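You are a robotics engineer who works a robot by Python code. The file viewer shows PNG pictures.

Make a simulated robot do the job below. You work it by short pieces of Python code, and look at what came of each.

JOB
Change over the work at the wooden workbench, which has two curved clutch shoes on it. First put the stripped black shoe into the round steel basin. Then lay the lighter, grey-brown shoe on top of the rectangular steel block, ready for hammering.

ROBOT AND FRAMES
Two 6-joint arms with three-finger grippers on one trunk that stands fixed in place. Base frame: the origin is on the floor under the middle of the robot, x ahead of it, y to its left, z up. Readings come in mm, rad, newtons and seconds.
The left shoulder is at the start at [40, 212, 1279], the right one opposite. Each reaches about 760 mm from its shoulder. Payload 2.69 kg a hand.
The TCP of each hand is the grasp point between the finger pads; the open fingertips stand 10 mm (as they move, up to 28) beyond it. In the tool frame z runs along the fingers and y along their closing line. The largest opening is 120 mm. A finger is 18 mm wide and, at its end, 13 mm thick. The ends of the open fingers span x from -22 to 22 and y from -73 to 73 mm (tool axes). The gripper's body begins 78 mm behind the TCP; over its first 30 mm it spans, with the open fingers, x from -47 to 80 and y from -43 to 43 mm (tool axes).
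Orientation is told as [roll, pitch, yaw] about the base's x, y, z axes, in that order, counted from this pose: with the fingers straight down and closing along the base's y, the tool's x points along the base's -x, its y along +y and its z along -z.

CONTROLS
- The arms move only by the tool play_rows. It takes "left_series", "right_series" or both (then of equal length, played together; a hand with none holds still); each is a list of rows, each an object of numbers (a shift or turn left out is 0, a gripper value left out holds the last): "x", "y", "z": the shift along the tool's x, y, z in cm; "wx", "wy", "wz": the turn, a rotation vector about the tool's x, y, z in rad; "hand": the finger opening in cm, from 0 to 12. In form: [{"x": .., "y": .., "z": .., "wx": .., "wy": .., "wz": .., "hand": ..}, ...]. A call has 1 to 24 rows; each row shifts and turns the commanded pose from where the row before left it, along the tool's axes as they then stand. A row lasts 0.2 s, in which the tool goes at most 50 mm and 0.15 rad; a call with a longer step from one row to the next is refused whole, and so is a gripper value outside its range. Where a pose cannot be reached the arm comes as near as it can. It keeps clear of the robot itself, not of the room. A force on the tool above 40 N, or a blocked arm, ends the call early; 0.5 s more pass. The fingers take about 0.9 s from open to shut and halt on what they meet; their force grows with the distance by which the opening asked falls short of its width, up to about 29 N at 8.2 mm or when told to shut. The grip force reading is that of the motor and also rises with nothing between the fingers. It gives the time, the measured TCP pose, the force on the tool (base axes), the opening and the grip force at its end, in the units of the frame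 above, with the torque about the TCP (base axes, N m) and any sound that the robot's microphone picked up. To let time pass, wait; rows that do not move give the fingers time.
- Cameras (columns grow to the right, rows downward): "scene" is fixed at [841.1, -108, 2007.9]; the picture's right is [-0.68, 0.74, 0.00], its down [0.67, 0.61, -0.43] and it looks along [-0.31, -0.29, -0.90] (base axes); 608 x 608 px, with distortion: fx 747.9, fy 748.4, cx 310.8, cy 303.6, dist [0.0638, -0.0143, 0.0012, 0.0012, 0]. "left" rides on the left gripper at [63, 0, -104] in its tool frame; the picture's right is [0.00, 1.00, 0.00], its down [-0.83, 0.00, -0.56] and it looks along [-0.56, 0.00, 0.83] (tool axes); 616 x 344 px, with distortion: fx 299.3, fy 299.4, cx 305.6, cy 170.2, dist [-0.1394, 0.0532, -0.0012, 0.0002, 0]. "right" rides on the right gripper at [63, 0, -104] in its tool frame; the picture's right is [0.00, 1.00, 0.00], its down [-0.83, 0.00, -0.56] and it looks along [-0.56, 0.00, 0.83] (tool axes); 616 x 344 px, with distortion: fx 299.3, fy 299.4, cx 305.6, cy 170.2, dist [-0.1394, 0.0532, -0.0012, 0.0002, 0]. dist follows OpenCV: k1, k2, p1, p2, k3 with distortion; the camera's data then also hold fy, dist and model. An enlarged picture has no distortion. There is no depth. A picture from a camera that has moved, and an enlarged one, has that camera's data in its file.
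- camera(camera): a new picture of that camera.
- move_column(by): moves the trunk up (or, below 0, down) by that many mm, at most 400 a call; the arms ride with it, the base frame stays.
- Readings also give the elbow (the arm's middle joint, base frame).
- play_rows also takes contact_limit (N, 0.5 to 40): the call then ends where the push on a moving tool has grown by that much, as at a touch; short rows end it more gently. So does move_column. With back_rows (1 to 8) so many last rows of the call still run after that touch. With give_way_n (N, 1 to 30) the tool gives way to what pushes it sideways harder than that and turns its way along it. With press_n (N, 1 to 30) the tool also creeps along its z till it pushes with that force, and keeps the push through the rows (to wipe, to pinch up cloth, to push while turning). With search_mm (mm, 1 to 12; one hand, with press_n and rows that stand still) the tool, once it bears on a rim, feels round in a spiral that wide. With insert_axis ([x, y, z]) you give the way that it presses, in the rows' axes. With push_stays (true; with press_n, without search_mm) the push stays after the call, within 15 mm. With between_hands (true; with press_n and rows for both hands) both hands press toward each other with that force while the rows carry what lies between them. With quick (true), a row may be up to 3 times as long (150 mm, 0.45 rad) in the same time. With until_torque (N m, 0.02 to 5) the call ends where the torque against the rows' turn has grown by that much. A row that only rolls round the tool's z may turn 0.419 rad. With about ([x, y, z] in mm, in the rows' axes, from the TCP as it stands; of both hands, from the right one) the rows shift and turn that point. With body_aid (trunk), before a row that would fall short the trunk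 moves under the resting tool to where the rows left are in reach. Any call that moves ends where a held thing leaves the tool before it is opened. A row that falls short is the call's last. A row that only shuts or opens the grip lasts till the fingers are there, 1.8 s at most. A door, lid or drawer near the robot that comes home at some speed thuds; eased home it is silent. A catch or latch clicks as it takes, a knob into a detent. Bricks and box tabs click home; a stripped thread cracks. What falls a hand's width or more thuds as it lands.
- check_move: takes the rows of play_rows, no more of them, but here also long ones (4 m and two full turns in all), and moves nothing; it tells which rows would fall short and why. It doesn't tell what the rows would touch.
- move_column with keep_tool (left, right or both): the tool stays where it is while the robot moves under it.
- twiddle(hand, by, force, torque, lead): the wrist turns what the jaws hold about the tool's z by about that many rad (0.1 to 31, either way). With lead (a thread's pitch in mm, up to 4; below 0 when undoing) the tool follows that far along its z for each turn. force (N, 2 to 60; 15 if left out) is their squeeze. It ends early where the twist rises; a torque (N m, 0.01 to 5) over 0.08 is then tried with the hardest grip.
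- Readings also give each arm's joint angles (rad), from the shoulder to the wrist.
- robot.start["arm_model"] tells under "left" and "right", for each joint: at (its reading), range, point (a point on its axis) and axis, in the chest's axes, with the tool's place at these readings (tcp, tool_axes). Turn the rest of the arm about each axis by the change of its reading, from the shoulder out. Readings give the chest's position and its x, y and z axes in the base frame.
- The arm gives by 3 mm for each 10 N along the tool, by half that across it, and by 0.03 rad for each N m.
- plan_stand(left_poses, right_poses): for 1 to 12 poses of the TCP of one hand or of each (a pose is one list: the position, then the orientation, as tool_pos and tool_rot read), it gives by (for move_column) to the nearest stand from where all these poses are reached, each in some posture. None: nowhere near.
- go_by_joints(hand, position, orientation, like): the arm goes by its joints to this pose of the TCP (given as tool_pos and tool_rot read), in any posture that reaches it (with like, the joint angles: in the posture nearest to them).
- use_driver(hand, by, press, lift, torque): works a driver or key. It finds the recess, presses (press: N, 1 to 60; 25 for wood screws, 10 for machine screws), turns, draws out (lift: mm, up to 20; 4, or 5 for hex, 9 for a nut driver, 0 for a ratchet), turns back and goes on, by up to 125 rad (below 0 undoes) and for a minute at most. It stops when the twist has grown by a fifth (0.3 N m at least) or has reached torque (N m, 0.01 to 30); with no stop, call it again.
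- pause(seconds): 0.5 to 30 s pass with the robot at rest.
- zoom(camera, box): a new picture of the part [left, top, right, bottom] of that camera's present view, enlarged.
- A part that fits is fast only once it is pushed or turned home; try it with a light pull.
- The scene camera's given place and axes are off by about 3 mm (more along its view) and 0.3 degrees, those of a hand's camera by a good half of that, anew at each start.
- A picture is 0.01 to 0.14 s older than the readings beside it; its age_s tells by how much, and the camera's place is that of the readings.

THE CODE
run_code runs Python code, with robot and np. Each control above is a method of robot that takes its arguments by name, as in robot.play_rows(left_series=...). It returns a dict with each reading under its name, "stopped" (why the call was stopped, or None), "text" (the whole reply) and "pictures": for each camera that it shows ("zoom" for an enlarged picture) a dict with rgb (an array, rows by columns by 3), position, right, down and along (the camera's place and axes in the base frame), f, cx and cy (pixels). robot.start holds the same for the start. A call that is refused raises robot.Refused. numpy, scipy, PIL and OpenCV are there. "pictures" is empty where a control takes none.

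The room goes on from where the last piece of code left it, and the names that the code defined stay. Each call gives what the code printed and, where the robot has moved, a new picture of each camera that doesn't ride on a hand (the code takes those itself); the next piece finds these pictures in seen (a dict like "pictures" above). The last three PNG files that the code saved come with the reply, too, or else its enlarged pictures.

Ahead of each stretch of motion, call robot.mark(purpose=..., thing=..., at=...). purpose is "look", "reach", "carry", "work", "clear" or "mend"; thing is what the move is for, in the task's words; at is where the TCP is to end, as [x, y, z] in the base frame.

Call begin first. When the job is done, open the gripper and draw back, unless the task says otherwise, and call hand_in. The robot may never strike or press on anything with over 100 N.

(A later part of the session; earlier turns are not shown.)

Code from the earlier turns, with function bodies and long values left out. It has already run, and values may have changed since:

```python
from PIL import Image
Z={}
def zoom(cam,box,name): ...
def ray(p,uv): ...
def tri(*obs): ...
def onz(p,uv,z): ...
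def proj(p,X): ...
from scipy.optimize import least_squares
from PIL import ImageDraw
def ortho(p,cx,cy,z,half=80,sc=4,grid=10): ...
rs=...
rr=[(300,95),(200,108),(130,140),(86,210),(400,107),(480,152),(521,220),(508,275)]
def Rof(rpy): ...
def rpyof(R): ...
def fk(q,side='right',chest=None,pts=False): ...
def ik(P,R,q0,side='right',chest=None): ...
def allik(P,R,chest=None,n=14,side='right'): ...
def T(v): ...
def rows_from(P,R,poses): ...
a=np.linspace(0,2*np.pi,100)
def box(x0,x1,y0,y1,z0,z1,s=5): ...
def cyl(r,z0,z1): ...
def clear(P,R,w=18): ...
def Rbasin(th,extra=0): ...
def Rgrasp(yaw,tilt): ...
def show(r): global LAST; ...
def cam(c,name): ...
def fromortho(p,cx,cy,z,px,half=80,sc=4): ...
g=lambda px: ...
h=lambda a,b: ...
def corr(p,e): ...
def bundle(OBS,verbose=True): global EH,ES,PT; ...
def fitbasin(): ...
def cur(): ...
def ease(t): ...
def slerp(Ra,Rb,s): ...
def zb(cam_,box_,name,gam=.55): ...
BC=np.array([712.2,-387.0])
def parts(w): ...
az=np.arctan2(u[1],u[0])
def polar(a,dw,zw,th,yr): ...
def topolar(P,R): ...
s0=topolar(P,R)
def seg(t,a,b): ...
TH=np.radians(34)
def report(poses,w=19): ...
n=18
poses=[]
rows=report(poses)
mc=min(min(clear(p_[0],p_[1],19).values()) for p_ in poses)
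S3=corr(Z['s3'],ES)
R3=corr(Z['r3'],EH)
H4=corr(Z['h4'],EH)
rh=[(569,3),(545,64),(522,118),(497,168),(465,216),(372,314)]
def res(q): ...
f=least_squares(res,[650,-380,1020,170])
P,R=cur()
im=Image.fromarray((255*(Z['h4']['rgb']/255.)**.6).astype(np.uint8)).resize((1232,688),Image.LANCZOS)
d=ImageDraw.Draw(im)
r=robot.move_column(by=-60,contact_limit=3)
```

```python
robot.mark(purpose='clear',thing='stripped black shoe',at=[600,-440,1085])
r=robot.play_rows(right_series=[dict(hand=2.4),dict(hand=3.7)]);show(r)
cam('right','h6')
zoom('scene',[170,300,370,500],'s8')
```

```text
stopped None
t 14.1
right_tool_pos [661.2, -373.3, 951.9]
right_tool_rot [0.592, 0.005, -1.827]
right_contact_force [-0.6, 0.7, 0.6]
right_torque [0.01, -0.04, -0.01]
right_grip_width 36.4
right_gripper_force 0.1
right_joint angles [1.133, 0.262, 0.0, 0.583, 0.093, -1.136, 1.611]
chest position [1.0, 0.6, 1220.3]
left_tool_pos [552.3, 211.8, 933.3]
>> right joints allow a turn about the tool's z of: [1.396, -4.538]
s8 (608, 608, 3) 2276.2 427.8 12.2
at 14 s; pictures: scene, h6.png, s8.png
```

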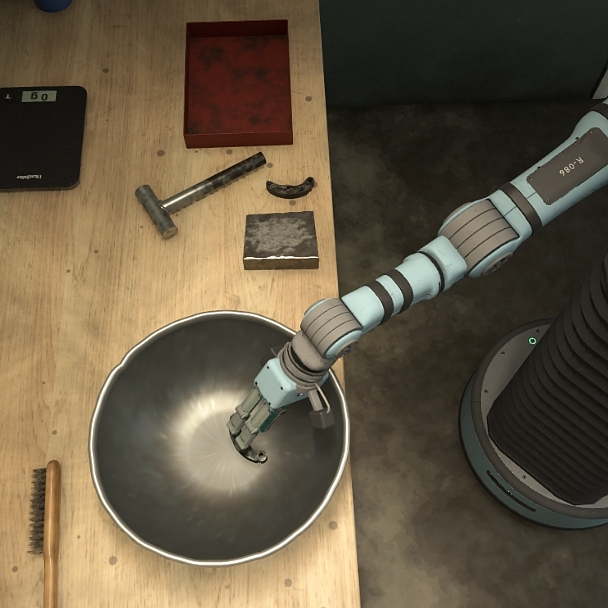

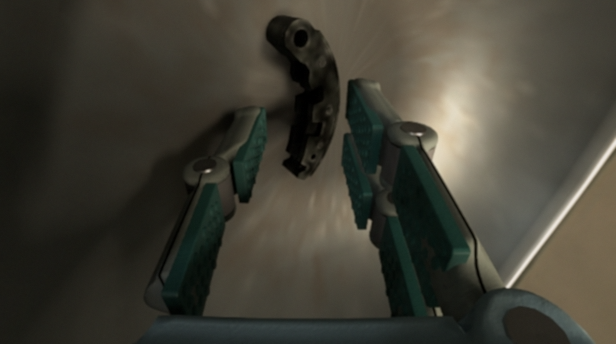

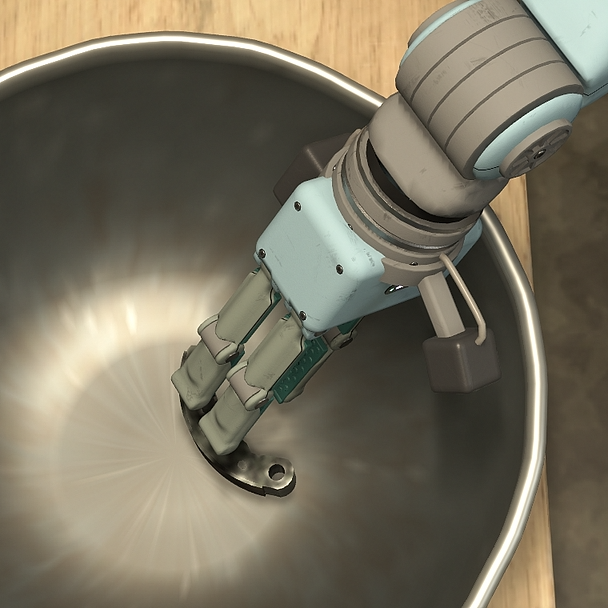

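```python
H=corr(Z['h2g'],EH);S1=corr(Z['s1'],ES)
arc=np.array([onz(H,h(*u_),920)[:2] for u_ in [(415,84),(470,133),(535,212),(590,298),(625,385),(645,470),(640,545),(622,598)]])
f=least_squares(lambda q:np.linalg.norm(arc-q[:2],axis=1)-q[2],[290,-655,54]);print(f.x,f.fun);CC=f.x
for u_ in [(368,183),(428,247),(464,305),(470,360),(495,412),(520,448),(529,500),(527,565)]:
    X=onz(H,h(*u_),920)[:2];d_=X-CC[:2];print(u_,X,np.linalg.norm(d_).round(1),(np.arctan2(d_[1],d_[0])-np.pi/2).round(2))
for k in ['g_eye','g_mid','g_hole']:
    d_=PT[k][:2]-CC[:2];print(k,np.linalg.norm(d_),np.arctan2(d_[1],d_[0])-np.pi/2)
ortho(H,315,-630,920,half=60,sc=6).save('o1.png')
ortho(S1,315,-630,920,half=60,sc=6).save('o2.png')
BLK=np.mean([PT[k] for k in ['c_far1','c_far2','c_near1','c_near2']],0);print(BLK)
```

```text
[ 288.13 -657.25   54.49] [-0.24  0.23  0.08  0.11 -0.24  0.06 -0.07  0.07]
(368, 183) [ 297.13 -619.12] 39.2 -0.23
(428, 247) [ 304.99 -622.18] 38.9 -0.45
(464, 305) [ 310.73 -626.69] 38.0 -0.64
(470, 360) [ 313.63 -633.66] 34.7 -0.82
(495, 412) [ 318.53 -638.87] 35.5 -1.03
(520, 448) [ 322.89 -641.95] 38.0 -1.16
(529, 500) [ 326.53 -649.14] 39.2 -1.36
(527, 565) [ 329.89 -660.  ] 41.9 -1.64
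g_eye 44.369595797620796 0.10060205702981828
g_mid 41.27221721419147 -0.8859448769868693
g_hole 45.33475700342001 -1.5717463233797055
[ 407.48 -565.99  943.53]
at 14 s; pictures: o1.png, o2.png
```

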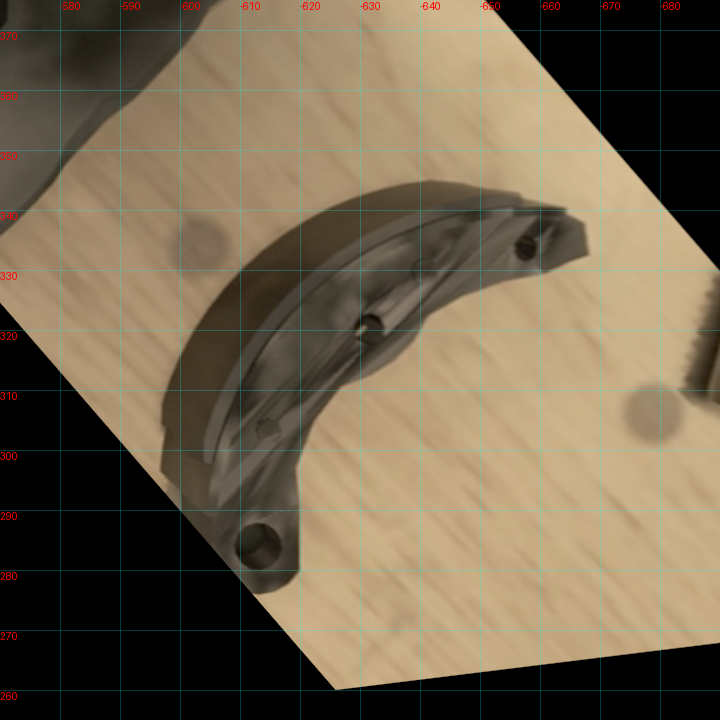

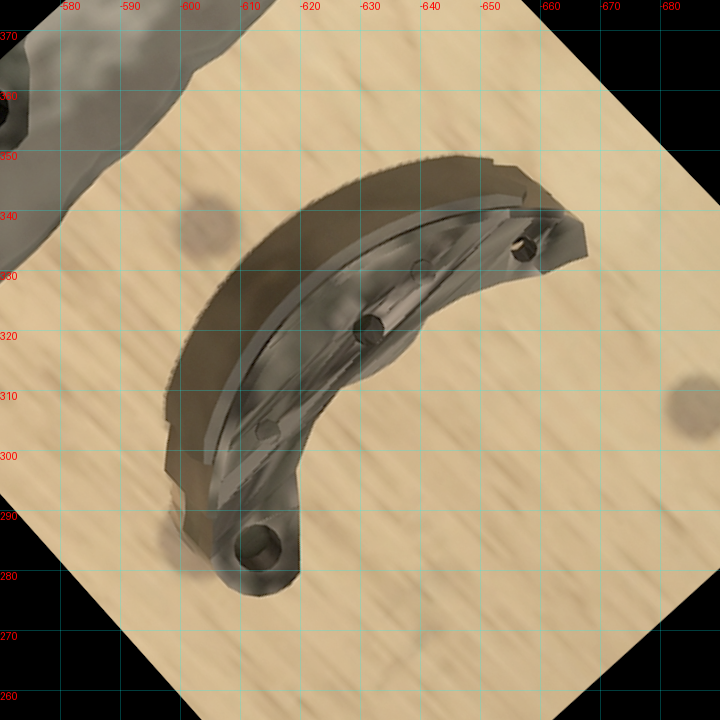

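```python
Y2=-.86
G2=np.r_[CC[:2]+44.6*np.array([-np.sin(Y2),np.cos(Y2)]),935.3];Rg2=Rgrasp(Y2,0.0)
P,R=cur();Pc=np.array([661.3,-373.1,952.2])
sa=topolar(Pc,R);sb=topolar(G2,Rg2);print(G2,sa,sb)
e1=PT['c_far1'][:2]+PT['c_far2'][:2]-PT['c_near1'][:2]-PT['c_near2'][:2];e1/=np.linalg.norm(e1);e2=np.array([-e1[1],e1[0]]);print(e1)
def blockclear(P,R,w,keys=('fing','body','cam')):
    W=np.concatenate([P+parts(w)[k]@R.T for k in keys]);d=W[:,:2]-BLK[:2]
    q=np.c_[np.abs(d@e1)-62,np.abs(d@e2)-45,W[:,2]-944]
    return round(float((np.linalg.norm(np.maximum(q,0),axis=1)+np.minimum(q.max(1),0)).min()),1)
n=24;poses=[]
for k in range(1,n+1):
    t=k/n
    ps=polar(sa[0]+(sb[0]-sa[0])*seg(t,.14,.86),sa[1]+(sb[1]-sa[1])*seg(t,.55,.88),sa[2]+(1292-sa[2])*seg(t,0,.36)+(sb[2]-1292)*seg(t,.42,1),sa[3]+(sb[3]-sa[3])*seg(t,.16,.86),sa[4]+(sb[4]-sa[4])*seg(t,.1,.86))
    poses.append(ps+(3.7 if k<12 else 4.8,))
poses[-1]=(G2,Rg2,4.8)
q=np.array(LAST['right_joint angles']);ch=np.array(LAST['chest position']);rows=rows_from(Pc,R,poses)
for ps,row in zip(poses,rows):
    q,e=ik(ps[0],ps[1],q,chest=ch);c=clear(ps[0],ps[1],ps[2]*10);c.pop('shoe');k=min(c,key=c.get)
    print(np.round(ps[0]),q,round(e,1),k,c[k],'blk',blockclear(ps[0],ps[1],ps[2]*10),'step',round(10*np.linalg.norm([row['x'],row['y'],row['z']])),round(np.linalg.norm([row['wx'],row['wy'],row['wz']]),3))
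print(robot.check_move(right_series=rows)['text'])
```

```text
[ 321.93 -628.16  935.3 ] [  -0.26  519.67 1135.09    0.59   -1.57] [  -0.98  504.02 1155.7     0.      0.12]
[ 0.7  -0.72]
[ 661. -374.  958.] [ 1.13  0.26  0.    0.61  0.09 -1.16  1.61] 0.0 fing 9.0 blk 212.3 step 6 0.005
[ 661. -374.  974.] [ 1.14  0.27  0.    0.65  0.09 -1.21  1.61] 0.0 body 21.7 blk 217.4 step 16 0.0
[ 661. -374.  996.] [ 1.17  0.27  0.    0.69  0.09 -1.28  1.61] 0.0 body 34.0 blk 225.5 step 22 0.005
[ 661. -376. 1022.] [ 1.21  0.27  0.    0.71  0.08 -1.34  1.57] 0.0 body 50.8 blk 235.8 step 26 0.029
[ 657. -385. 1048.] [ 1.26  0.29  0.    0.71  0.07 -1.4   1.51] 0.0 fing 67.3 blk 243.3 step 28 0.045
[ 648. -401. 1071.] [ 1.32  0.32  0.    0.69  0.07 -1.46  1.43] 0.0 fing 72.3 blk 241.8 step 29 0.06
[ 636. -421. 1088.] [ 1.37  0.35  0.    0.67  0.06 -1.51  1.33] 0.0 fing 69.1 blk 226.2 step 29 0.074
[ 619. -445. 1096.] [ 1.4   0.4   0.    0.64  0.06 -1.55  1.22] 0.0 fing 50.8 blk 204.4 step 31 0.084
[ 599. -472. 1094.] [ 1.41  0.45  0.    0.63  0.07 -1.6   1.09] 0.0 fing 33.6 blk 176.0 step 33 0.091
[ 575. -499. 1090.] [ 1.4   0.51  0.    0.63  0.08 -1.64  0.97] 0.0 fing 33.7 blk 147.2 step 36 0.096
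[ 548. -525. 1084.] [ 1.39  0.58  0.    0.64  0.1  -1.69  0.83] 0.0 fing 34.9 blk 121.5 step 38 0.098
[ 518. -550. 1075.] [ 1.36  0.64  0.    0.65  0.12 -1.74  0.71] 0.0 fing 43.6 blk 97.0 step 39 0.098
[ 487. -572. 1063.] [ 1.32  0.71  0.    0.67  0.16 -1.78  0.58] 0.0 fing 73.2 blk 85.6 step 40 0.095
[ 456. -591. 1050.] [ 1.27  0.78  0.    0.69  0.22 -1.82  0.47] 0.0 fing 109.1 blk 73.9 step 39 0.091
[ 425. -605. 1035.] [ 1.18  0.85  0.    0.73  0.3  -1.86  0.38] 0.0 fing 144.5 blk 60.7 step 37 0.084
[ 396. -615. 1020.] [ 1.09  0.92  0.    0.77  0.4  -1.89  0.32] 0.0 fing 176.2 blk 46.1 step 34 0.076
[ 370. -622. 1005.] [ 0.98  0.99  0.    0.81  0.52 -1.9   0.27] 0.0 fing 202.0 blk 31.2 step 31 0.065
[ 349. -626.  990.] [ 0.86  1.04  0.    0.85  0.63 -1.9   0.25] 0.0 fing 218.7 blk 16.7 step 26 0.053
[ 333. -628.  975.] [ 0.76  1.09  0.    0.87  0.73 -1.87  0.24] 0.0 body 230.1 blk 13.4 step 21 0.038
[ 324. -628.  963.] [ 0.69  1.11  0.    0.89  0.8  -1.84  0.23] 0.0 body 235.9 blk 20.2 step 16 0.022
[ 322. -628.  952.] [ 0.65  1.11  0.    0.88  0.83 -1.81  0.24] 0.0 body 236.6 blk 21.4 step 11 0.004
[ 322. -628.  943.] [ 0.63  1.1   0.    0.87  0.83 -1.79  0.23] 0.0 body 236.4 blk 21.4 step 9 0.0
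[ 322. -628.  937.] [ 0.62  1.1   0.    0.87  0.83 -1.78  0.23] 0.0 body 236.4 blk 21.4 step 6 0.0
[ 322. -628.  935.] [ 0.62  1.09  0.    0.86  0.83 -1.77  0.23] 0.0 body 236.5 blk 21.4 step 2 0.0
every row is in reach
at 14 s; pictures: scene
```

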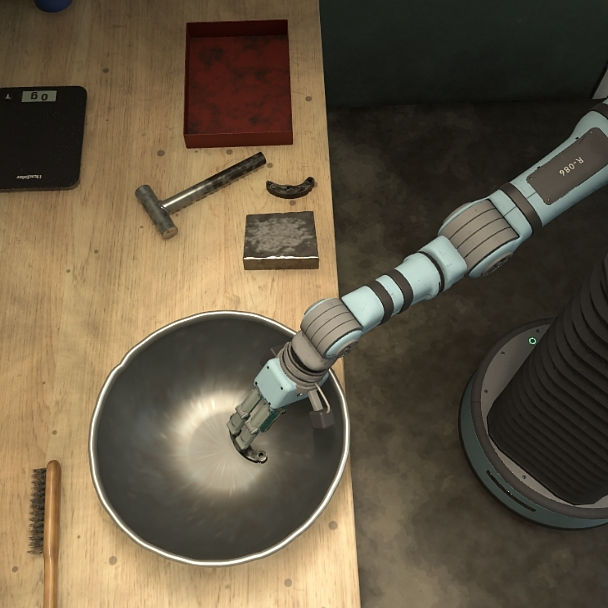

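```python
poses=[]
for k in range(1,n+1):
    t=k/n
    ps=polar(sa[0]+(sb[0]-sa[0])*seg(t,.14,.83),sa[1]+(sb[1]-sa[1])*seg(t,.58,.88),sa[2]+(1292-sa[2])*seg(t,0,.36)+(sb[2]-1292)*seg(t,.42,1),sa[3]+(sb[3]-sa[3])*seg(t,.16,.84),sa[4]+(sb[4]-sa[4])*seg(t,.1,.83))
    poses.append(ps+(3.7 if k<12 else 4.8,))
poses[-1]=(G2,Rg2,4.8)
rows=rows_from(Pc,R,poses)
for r_ in rows[:11]: r_.pop('hand')
q=np.array(LAST['right_joint angles']);mm=[]
for ps in poses:
    q,e=ik(ps[0],ps[1],q,chest=ch);c=clear(ps[0],ps[1],ps[2]*10);c.pop('shoe');mm.append((q[5],-e,min(c.values()),blockclear(ps[0],ps[1],ps[2]*10)))
mm=np.array(mm);print(mm[3:].min(0))
assert mm[3:,2].min()>25 and mm[:,3].min()>16 and mm[:,0].min()>-1.96
robot.mark(purpose='reach',thing='grey-brown shoe',at=[322,-628,935])
r=robot.play_rows(right_series=rows);show(r)
cam('right','h7')
zoom('scene',[235,130,345,240],'s9')
zb('right',[200,15,420,220],'h7z',.5)
```

```text
[-1.9 -0.  30.3 19.3]
stopped None
t 19.2
right_tool_pos [320.6, -629.9, 935.2]
right_tool_rot [0.0, 0.0, -0.86]
right_contact_force [-0.5, -1.2, 0.2]
right_torque [-0.01, 0.0, -0.02]
right_grip_width 48.5
right_gripper_force 0.0
right_joint angles [0.623, 1.091, 0.0, 0.862, 0.826, -1.772, 0.229]
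chest position [0.9, 0.4, 1220.3]
left_tool_pos [552.2, 211.6, 933.4]
>> right joints allow a turn about the tool's z of: [2.793, -3.142]
s9 (608, 608, 3) 4136.2 418.9 958.0
at 19 s; pictures: scene, h7.png, s9.png, h7z.png
```

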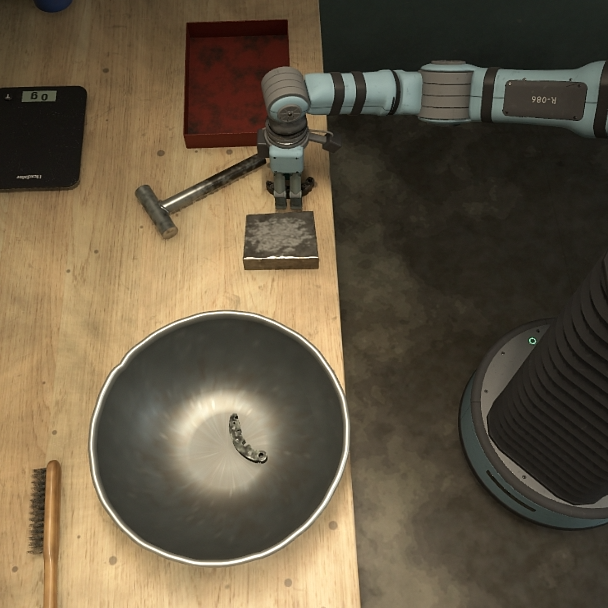

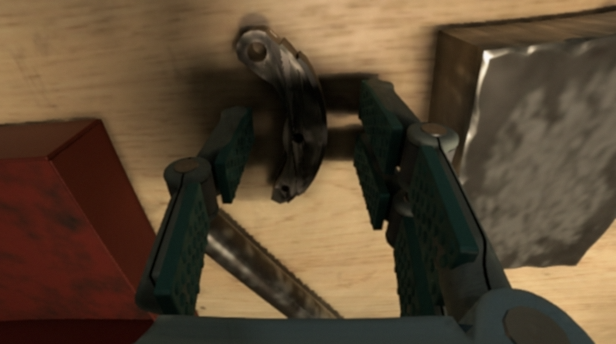

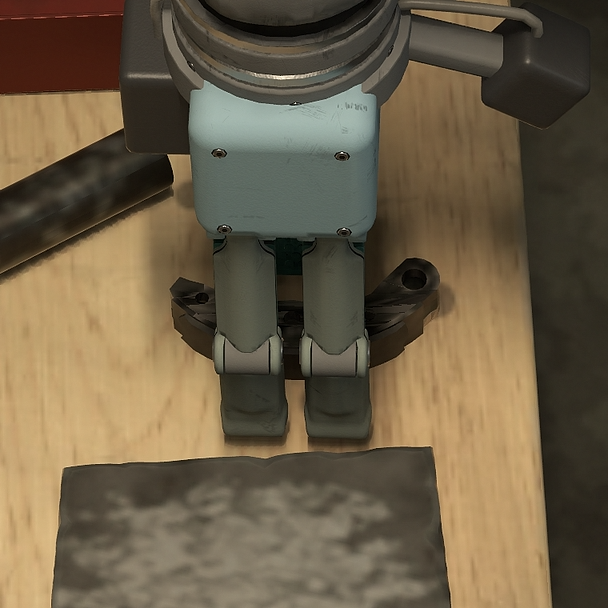

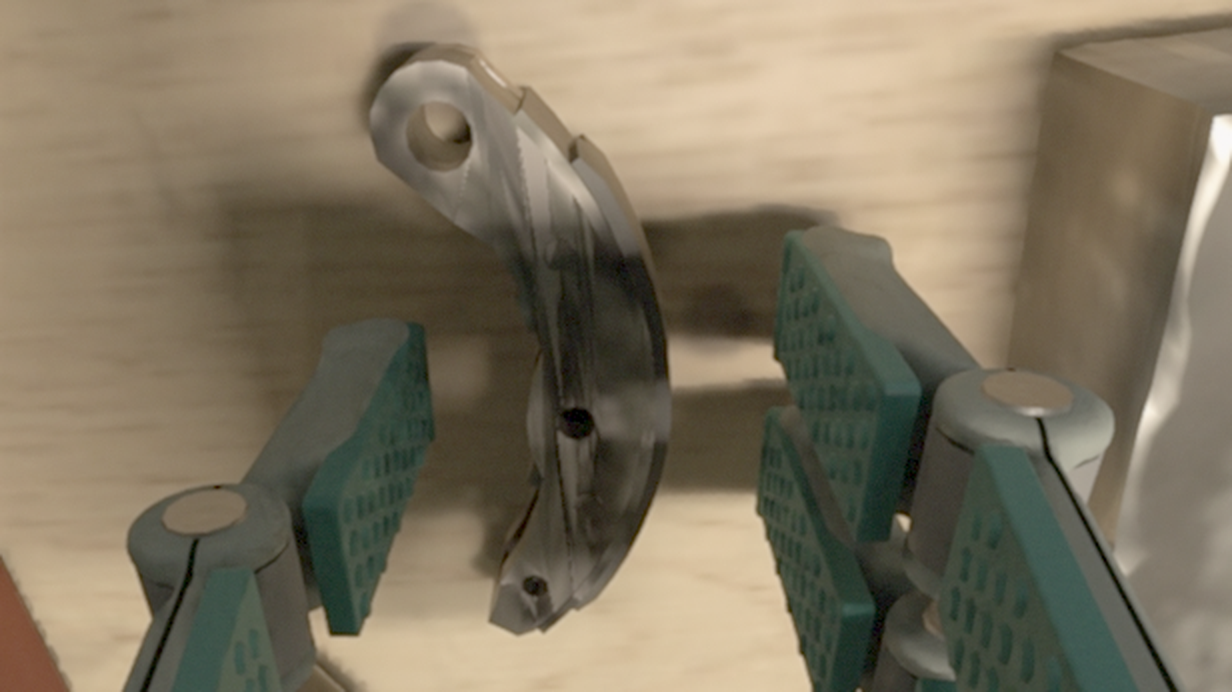

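```python
r=robot.play_rows(right_series=[dict(hand=0.0)]);show(r)
zb('right',[200,15,420,220],'h8z',.5)
P,R=cur()
D=np.array([414,-566.5,P[2]+39.6])
n=13;poses=[]
for k in range(1,n+1):
    t=k/n
    xy=P[:2]+(D[:2]-P[:2])*seg(t,.16,.8)
    zz=P[2]+64*seg(t,0,.38)+(D[2]-P[2]-64)*seg(t,.52,1)
    poses.append((np.r_[xy,zz],R))
rows=report(poses)
print([blockclear(p_[0],p_[1],20,('fing','shoe')) for p_ in poses])
```

```text
stopped None
t 20.0
right_tool_pos [320.5, -629.6, 935.4]
right_tool_rot [-0.002, 0.0, -0.858]
right_contact_force [-0.6, -0.7, 0.3]
right_torque [-0.02, 0.09, 0.01]
right_grip_width 21.4
right_gripper_force 29.0
right_joint angles [0.618, 1.093, 0.0, 0.867, 0.827, -1.772, 0.232]
chest position [1.0, 0.5, 1220.3]
left_tool_pos [552.2, 211.7, 933.3]
>> right joints allow a turn about the tool's z of: [2.793, -3.142]
[ 320. -630.  942.] [ 0.63  1.1   0.    0.87  0.83 -1.79  0.23] 0.0 body 238.2 step 7 0.0
[ 320. -630.  958.] [ 0.66  1.12  0.    0.89  0.82 -1.83  0.23] 0.0 body 238.7 step 16 0.0
[ 324. -627.  978.] [ 0.72  1.12  0.    0.9   0.79 -1.89  0.23] 0.0 body 236.9 step 20 0.0
[ 333. -621.  993.] [ 0.8   1.09  0.    0.91  0.72 -1.95  0.23] 0.0 fing 227.8 step 19 0.0
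[ 347. -612.  999.] [ 0.87  1.04  0.    0.9   0.65 -1.98  0.23] 0.0 fing 211.9 step 18 0.0
[ 363. -601.  999.] [ 0.92  0.99  0.    0.88  0.58 -1.99  0.24] 0.0 fing 192.5 step 20 0.0
[ 380. -590.  999.] [ 0.98  0.93  0.    0.85  0.51 -1.99  0.24] 0.0 fing 172.6 step 20 0.0
[ 395. -579.  997.] [ 1.02  0.88  0.    0.82  0.45 -1.98  0.25] 0.0 fing 154.1 step 19 0.0
[ 407. -571.  992.] [ 1.05  0.84  0.    0.78  0.41 -1.95  0.25] 0.0 fing 139.3 step 15 0.0
[ 413. -567.  986.] [ 1.06  0.82  0.    0.76  0.39 -1.93  0.25] 0.0 fing 130.8 step 10 0.0
[ 414. -566.  981.] [ 1.04  0.82  0.    0.75  0.4  -1.92  0.26] 0.0 fing 129.5 step 6 0.0
[ 414. -566.  977.] [ 1.04  0.82  0.    0.75  0.4  -1.91  0.26] 0.0 fing 129.3 step 4 0.0
[ 414. -566.  975.] [ 1.03  0.82  0.    0.75  0.41 -1.91  0.26] 0.0 fing 129.2 step 2 0.0
every row is in reach
[37.5, 37.5, 34.2, 31.0, 28.0, 24.4, 24.3, 21.9, 17.2, 11.5, 5.9, 1.7, -0.0]
at 20 s; pictures: scene, h8z.png
```

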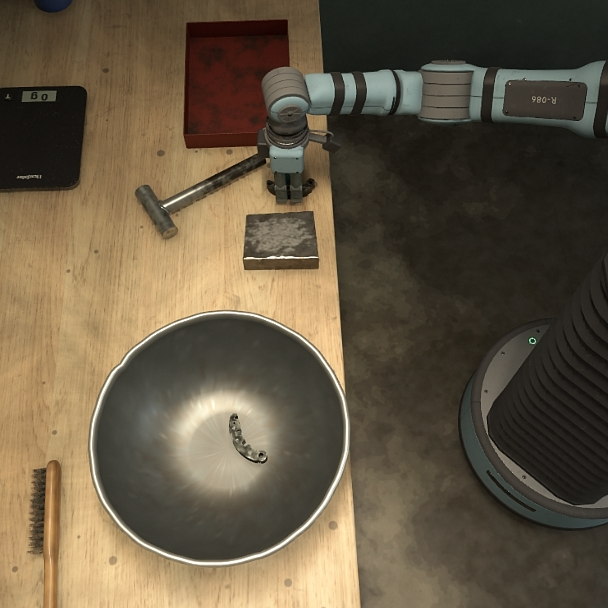

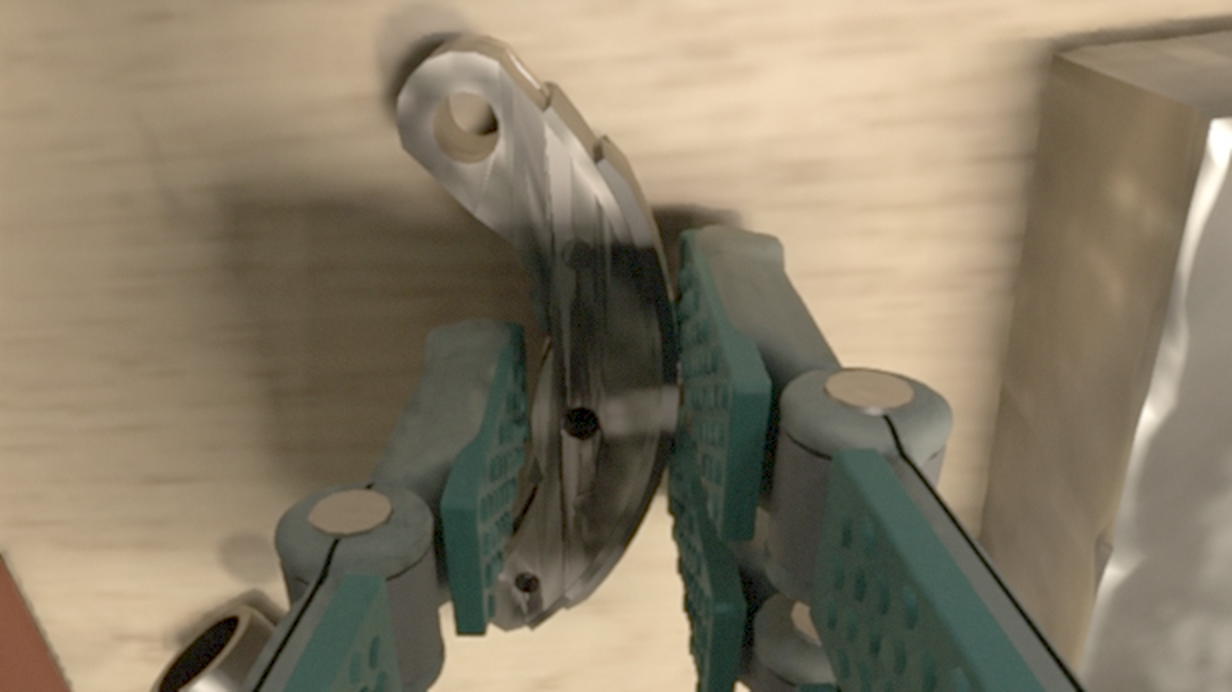

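```python
poses=[]
for k in range(1,n+1):
    t=k/n;s=seg(t,.16,.8)
    xy=P[:2]+(D[:2]-P[:2])*s+np.array([.62,-.78])*5*4*s*(1-s)
    zz=P[2]+59*seg(t,0,.38)+(D[2]-P[2]-59)*seg(t,.54,1)
    poses.append((np.r_[xy,zz],R))
rows=report(poses)
bc=[blockclear(p_[0],p_[1],20,('fing','shoe')) for p_ in poses];print(bc)
assert min(bc[:8])>15
robot.mark(purpose='carry',thing='grey-brown shoe',at=[414,-566,975])
r=robot.play_rows(right_series=rows);show(r)
cam('right','h9')
zoom('scene',[225,170,335,280],'s10')
zb('right',[200,15,420,220],'h9z',.5)
```

```text
[ 320. -630.  942.] [ 0.63  1.1   0.    0.87  0.83 -1.79  0.23] 0.0 body 238.2 step 6 0.0
[ 320. -630.  957.] [ 0.66  1.11  0.    0.89  0.82 -1.83  0.23] 0.0 body 238.6 step 15 0.0
[ 324. -628.  974.] [ 0.72  1.11  0.    0.89  0.78 -1.88  0.23] 0.0 body 236.4 step 18 0.0
[ 335. -623.  989.] [ 0.81  1.08  0.    0.88  0.7  -1.93  0.21] 0.0 fing 227.2 step 19 0.0
[ 349. -615.  994.] [ 0.89  1.03  0.    0.85  0.61 -1.95  0.2 ] 0.0 fing 211.0 step 18 0.0
[ 366. -605.  994.] [ 0.96  0.97  0.    0.82  0.54 -1.96  0.21] 0.0 fing 191.5 step 20 0.0
[ 383. -593.  994.] [ 1.01  0.92  0.    0.79  0.47 -1.95  0.21] 0.0 fing 171.5 step 20 0.0
[ 397. -582.  993.] [ 1.04  0.87  0.    0.77  0.43 -1.95  0.23] 0.0 fing 153.2 step 18 0.0
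[ 408. -572.  989.] [ 1.05  0.84  0.    0.76  0.4  -1.94  0.24] 0.0 fing 138.8 step 15 0.0
[ 413. -567.  985.] [ 1.05  0.82  0.    0.76  0.39 -1.93  0.25] 0.0 fing 130.6 step 9 0.0
[ 414. -566.  980.] [ 1.04  0.82  0.    0.75  0.4  -1.92  0.26] 0.0 fing 129.5 step 5 0.0
[ 414. -566.  976.] [ 1.03  0.82  0.    0.75  0.4  -1.91  0.26] 0.0 fing 129.3 step 4 0.0
[ 414. -566.  975.] [ 1.03  0.82  0.    0.75  0.41 -1.91  0.26] 0.0 fing 129.2 step 1 0.0
every row is in reach
[37.5, 37.5, 33.9, 28.2, 23.3, 19.4, 19.4, 18.0, 14.4, 9.7, 5.0, 1.4, -0.0]
stopped None
t 22.9
right_tool_pos [417.1, -565.4, 975.5]
right_tool_rot [0.0, 0.0, -0.858]
right_contact_force [-0.5, -0.4, -1.3]
right_torque [0.02, 0.0, 0.0]
right_grip_width 21.4
right_gripper_force 29.5
right_joint angles [1.045, 0.808, 0.0, 0.737, 0.393, -1.901, 0.258]
chest position [1.0, 0.3, 1220.3]
left_tool_pos [552.3, 211.6, 933.3]
>> right joints allow a turn about the tool's z of: [2.618, -3.142]
s10 (608, 608, 3) 4136.2 474.1 737.9
at 23 s; pictures: scene, h9.png, s10.png, h9z.png
```

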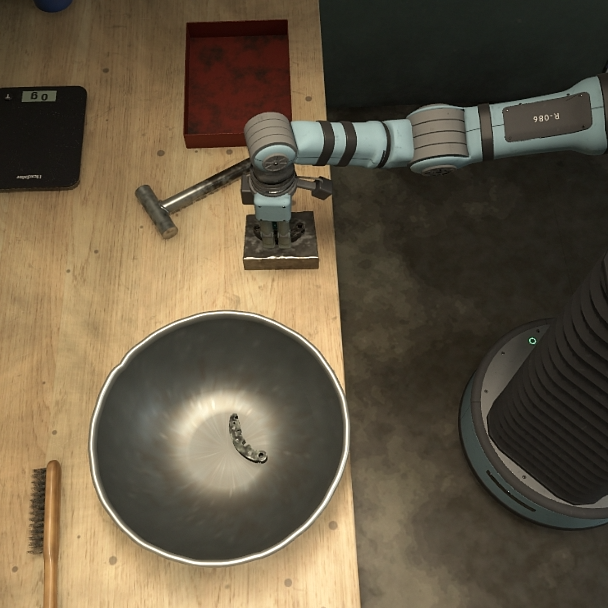

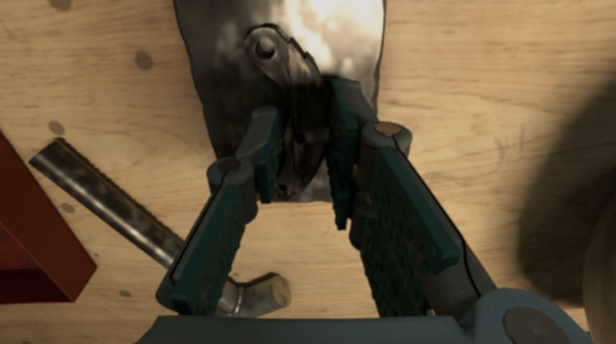

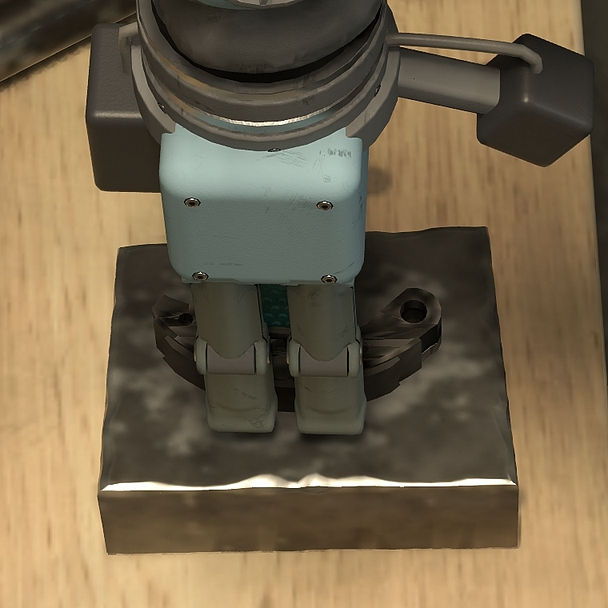

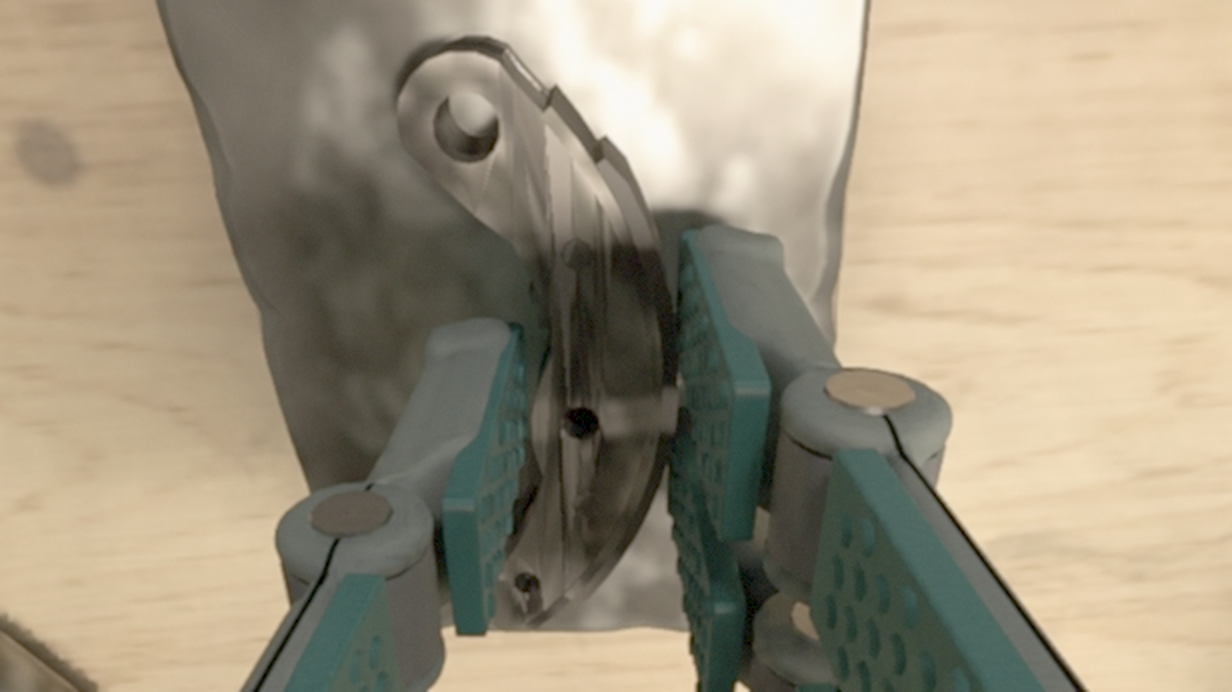

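```python
robot.mark(purpose='clear',thing='grey-brown shoe',at=[417,-565,1085])
r=robot.play_rows(right_series=[dict(z=0.1),dict(hand=5.2)]);show(r)
assert r['right_grip_width']>45
r=robot.move_column(by=110);show(r)
cam('right','h10')
zoom('scene',[230,160,340,280],'s11')
zoom('scene',[75,295,365,585],'s12')
```

```text
stopped None
t 23.9
right_tool_pos [415.6, -566.1, 973.9]
right_tool_rot [-0.002, 0.0, -0.858]
right_contact_force [0.7, -0.7, 0.1]
right_torque [0.02, 0.01, 0.0]
right_grip_width 52.1
right_gripper_force 0.1
right_joint angles [1.042, 0.808, 0.0, 0.738, 0.394, -1.901, 0.258]
chest position [0.9, 0.5, 1220.3]
left_tool_pos [552.2, 211.7, 933.3]
>> right joints allow a turn about the tool's z of: [2.618, -3.142]
stopped None
t 25.8
right_tool_pos [415.7, -565.9, 1085.8]
right_tool_rot [-0.002, 0.0, -0.858]
right_contact_force [-0.4, -0.3, 0.9]
right_torque [0.02, 0.02, 0.04]
right_grip_width 52.1
right_gripper_force 0.1
right_joint angles [1.049, 0.808, 0.0, 0.735, 0.391, -1.902, 0.255]
chest position [-0.2, -0.5, 1326.7]
left_tool_pos [551.4, 211.6, 1044.1]
s11 (608, 608, 3) 3799.9 434.9 727.9
s12 (608, 608, 3) 1574.2 493.8 20.1
at 26 s; pictures: scene, h10.png, s11.png, s12.png
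```

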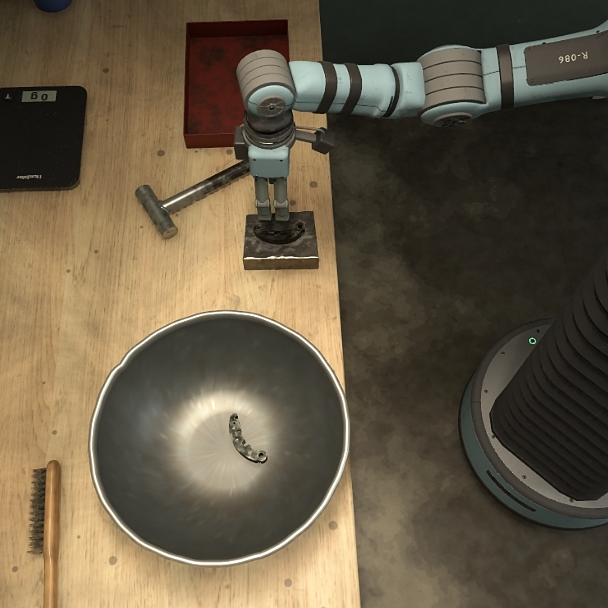

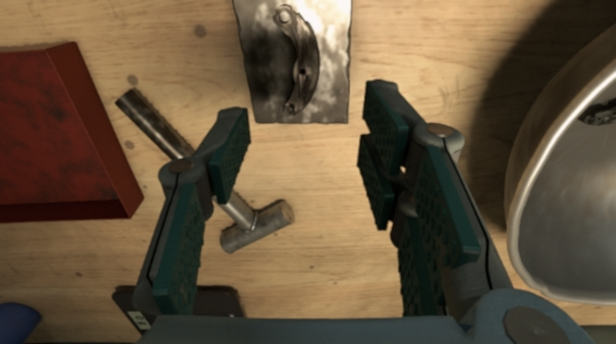

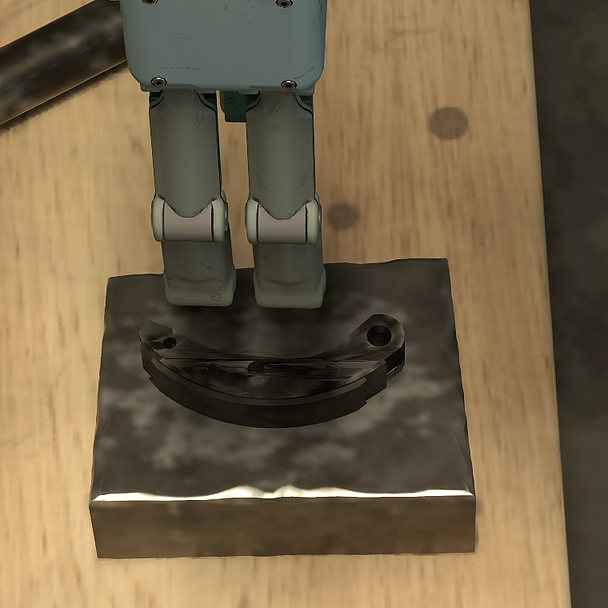

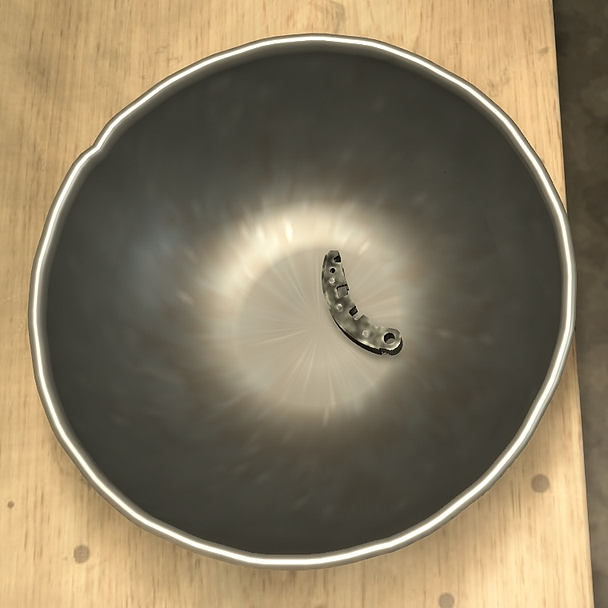

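Request:
hand_in()

```text
Handed in.
```

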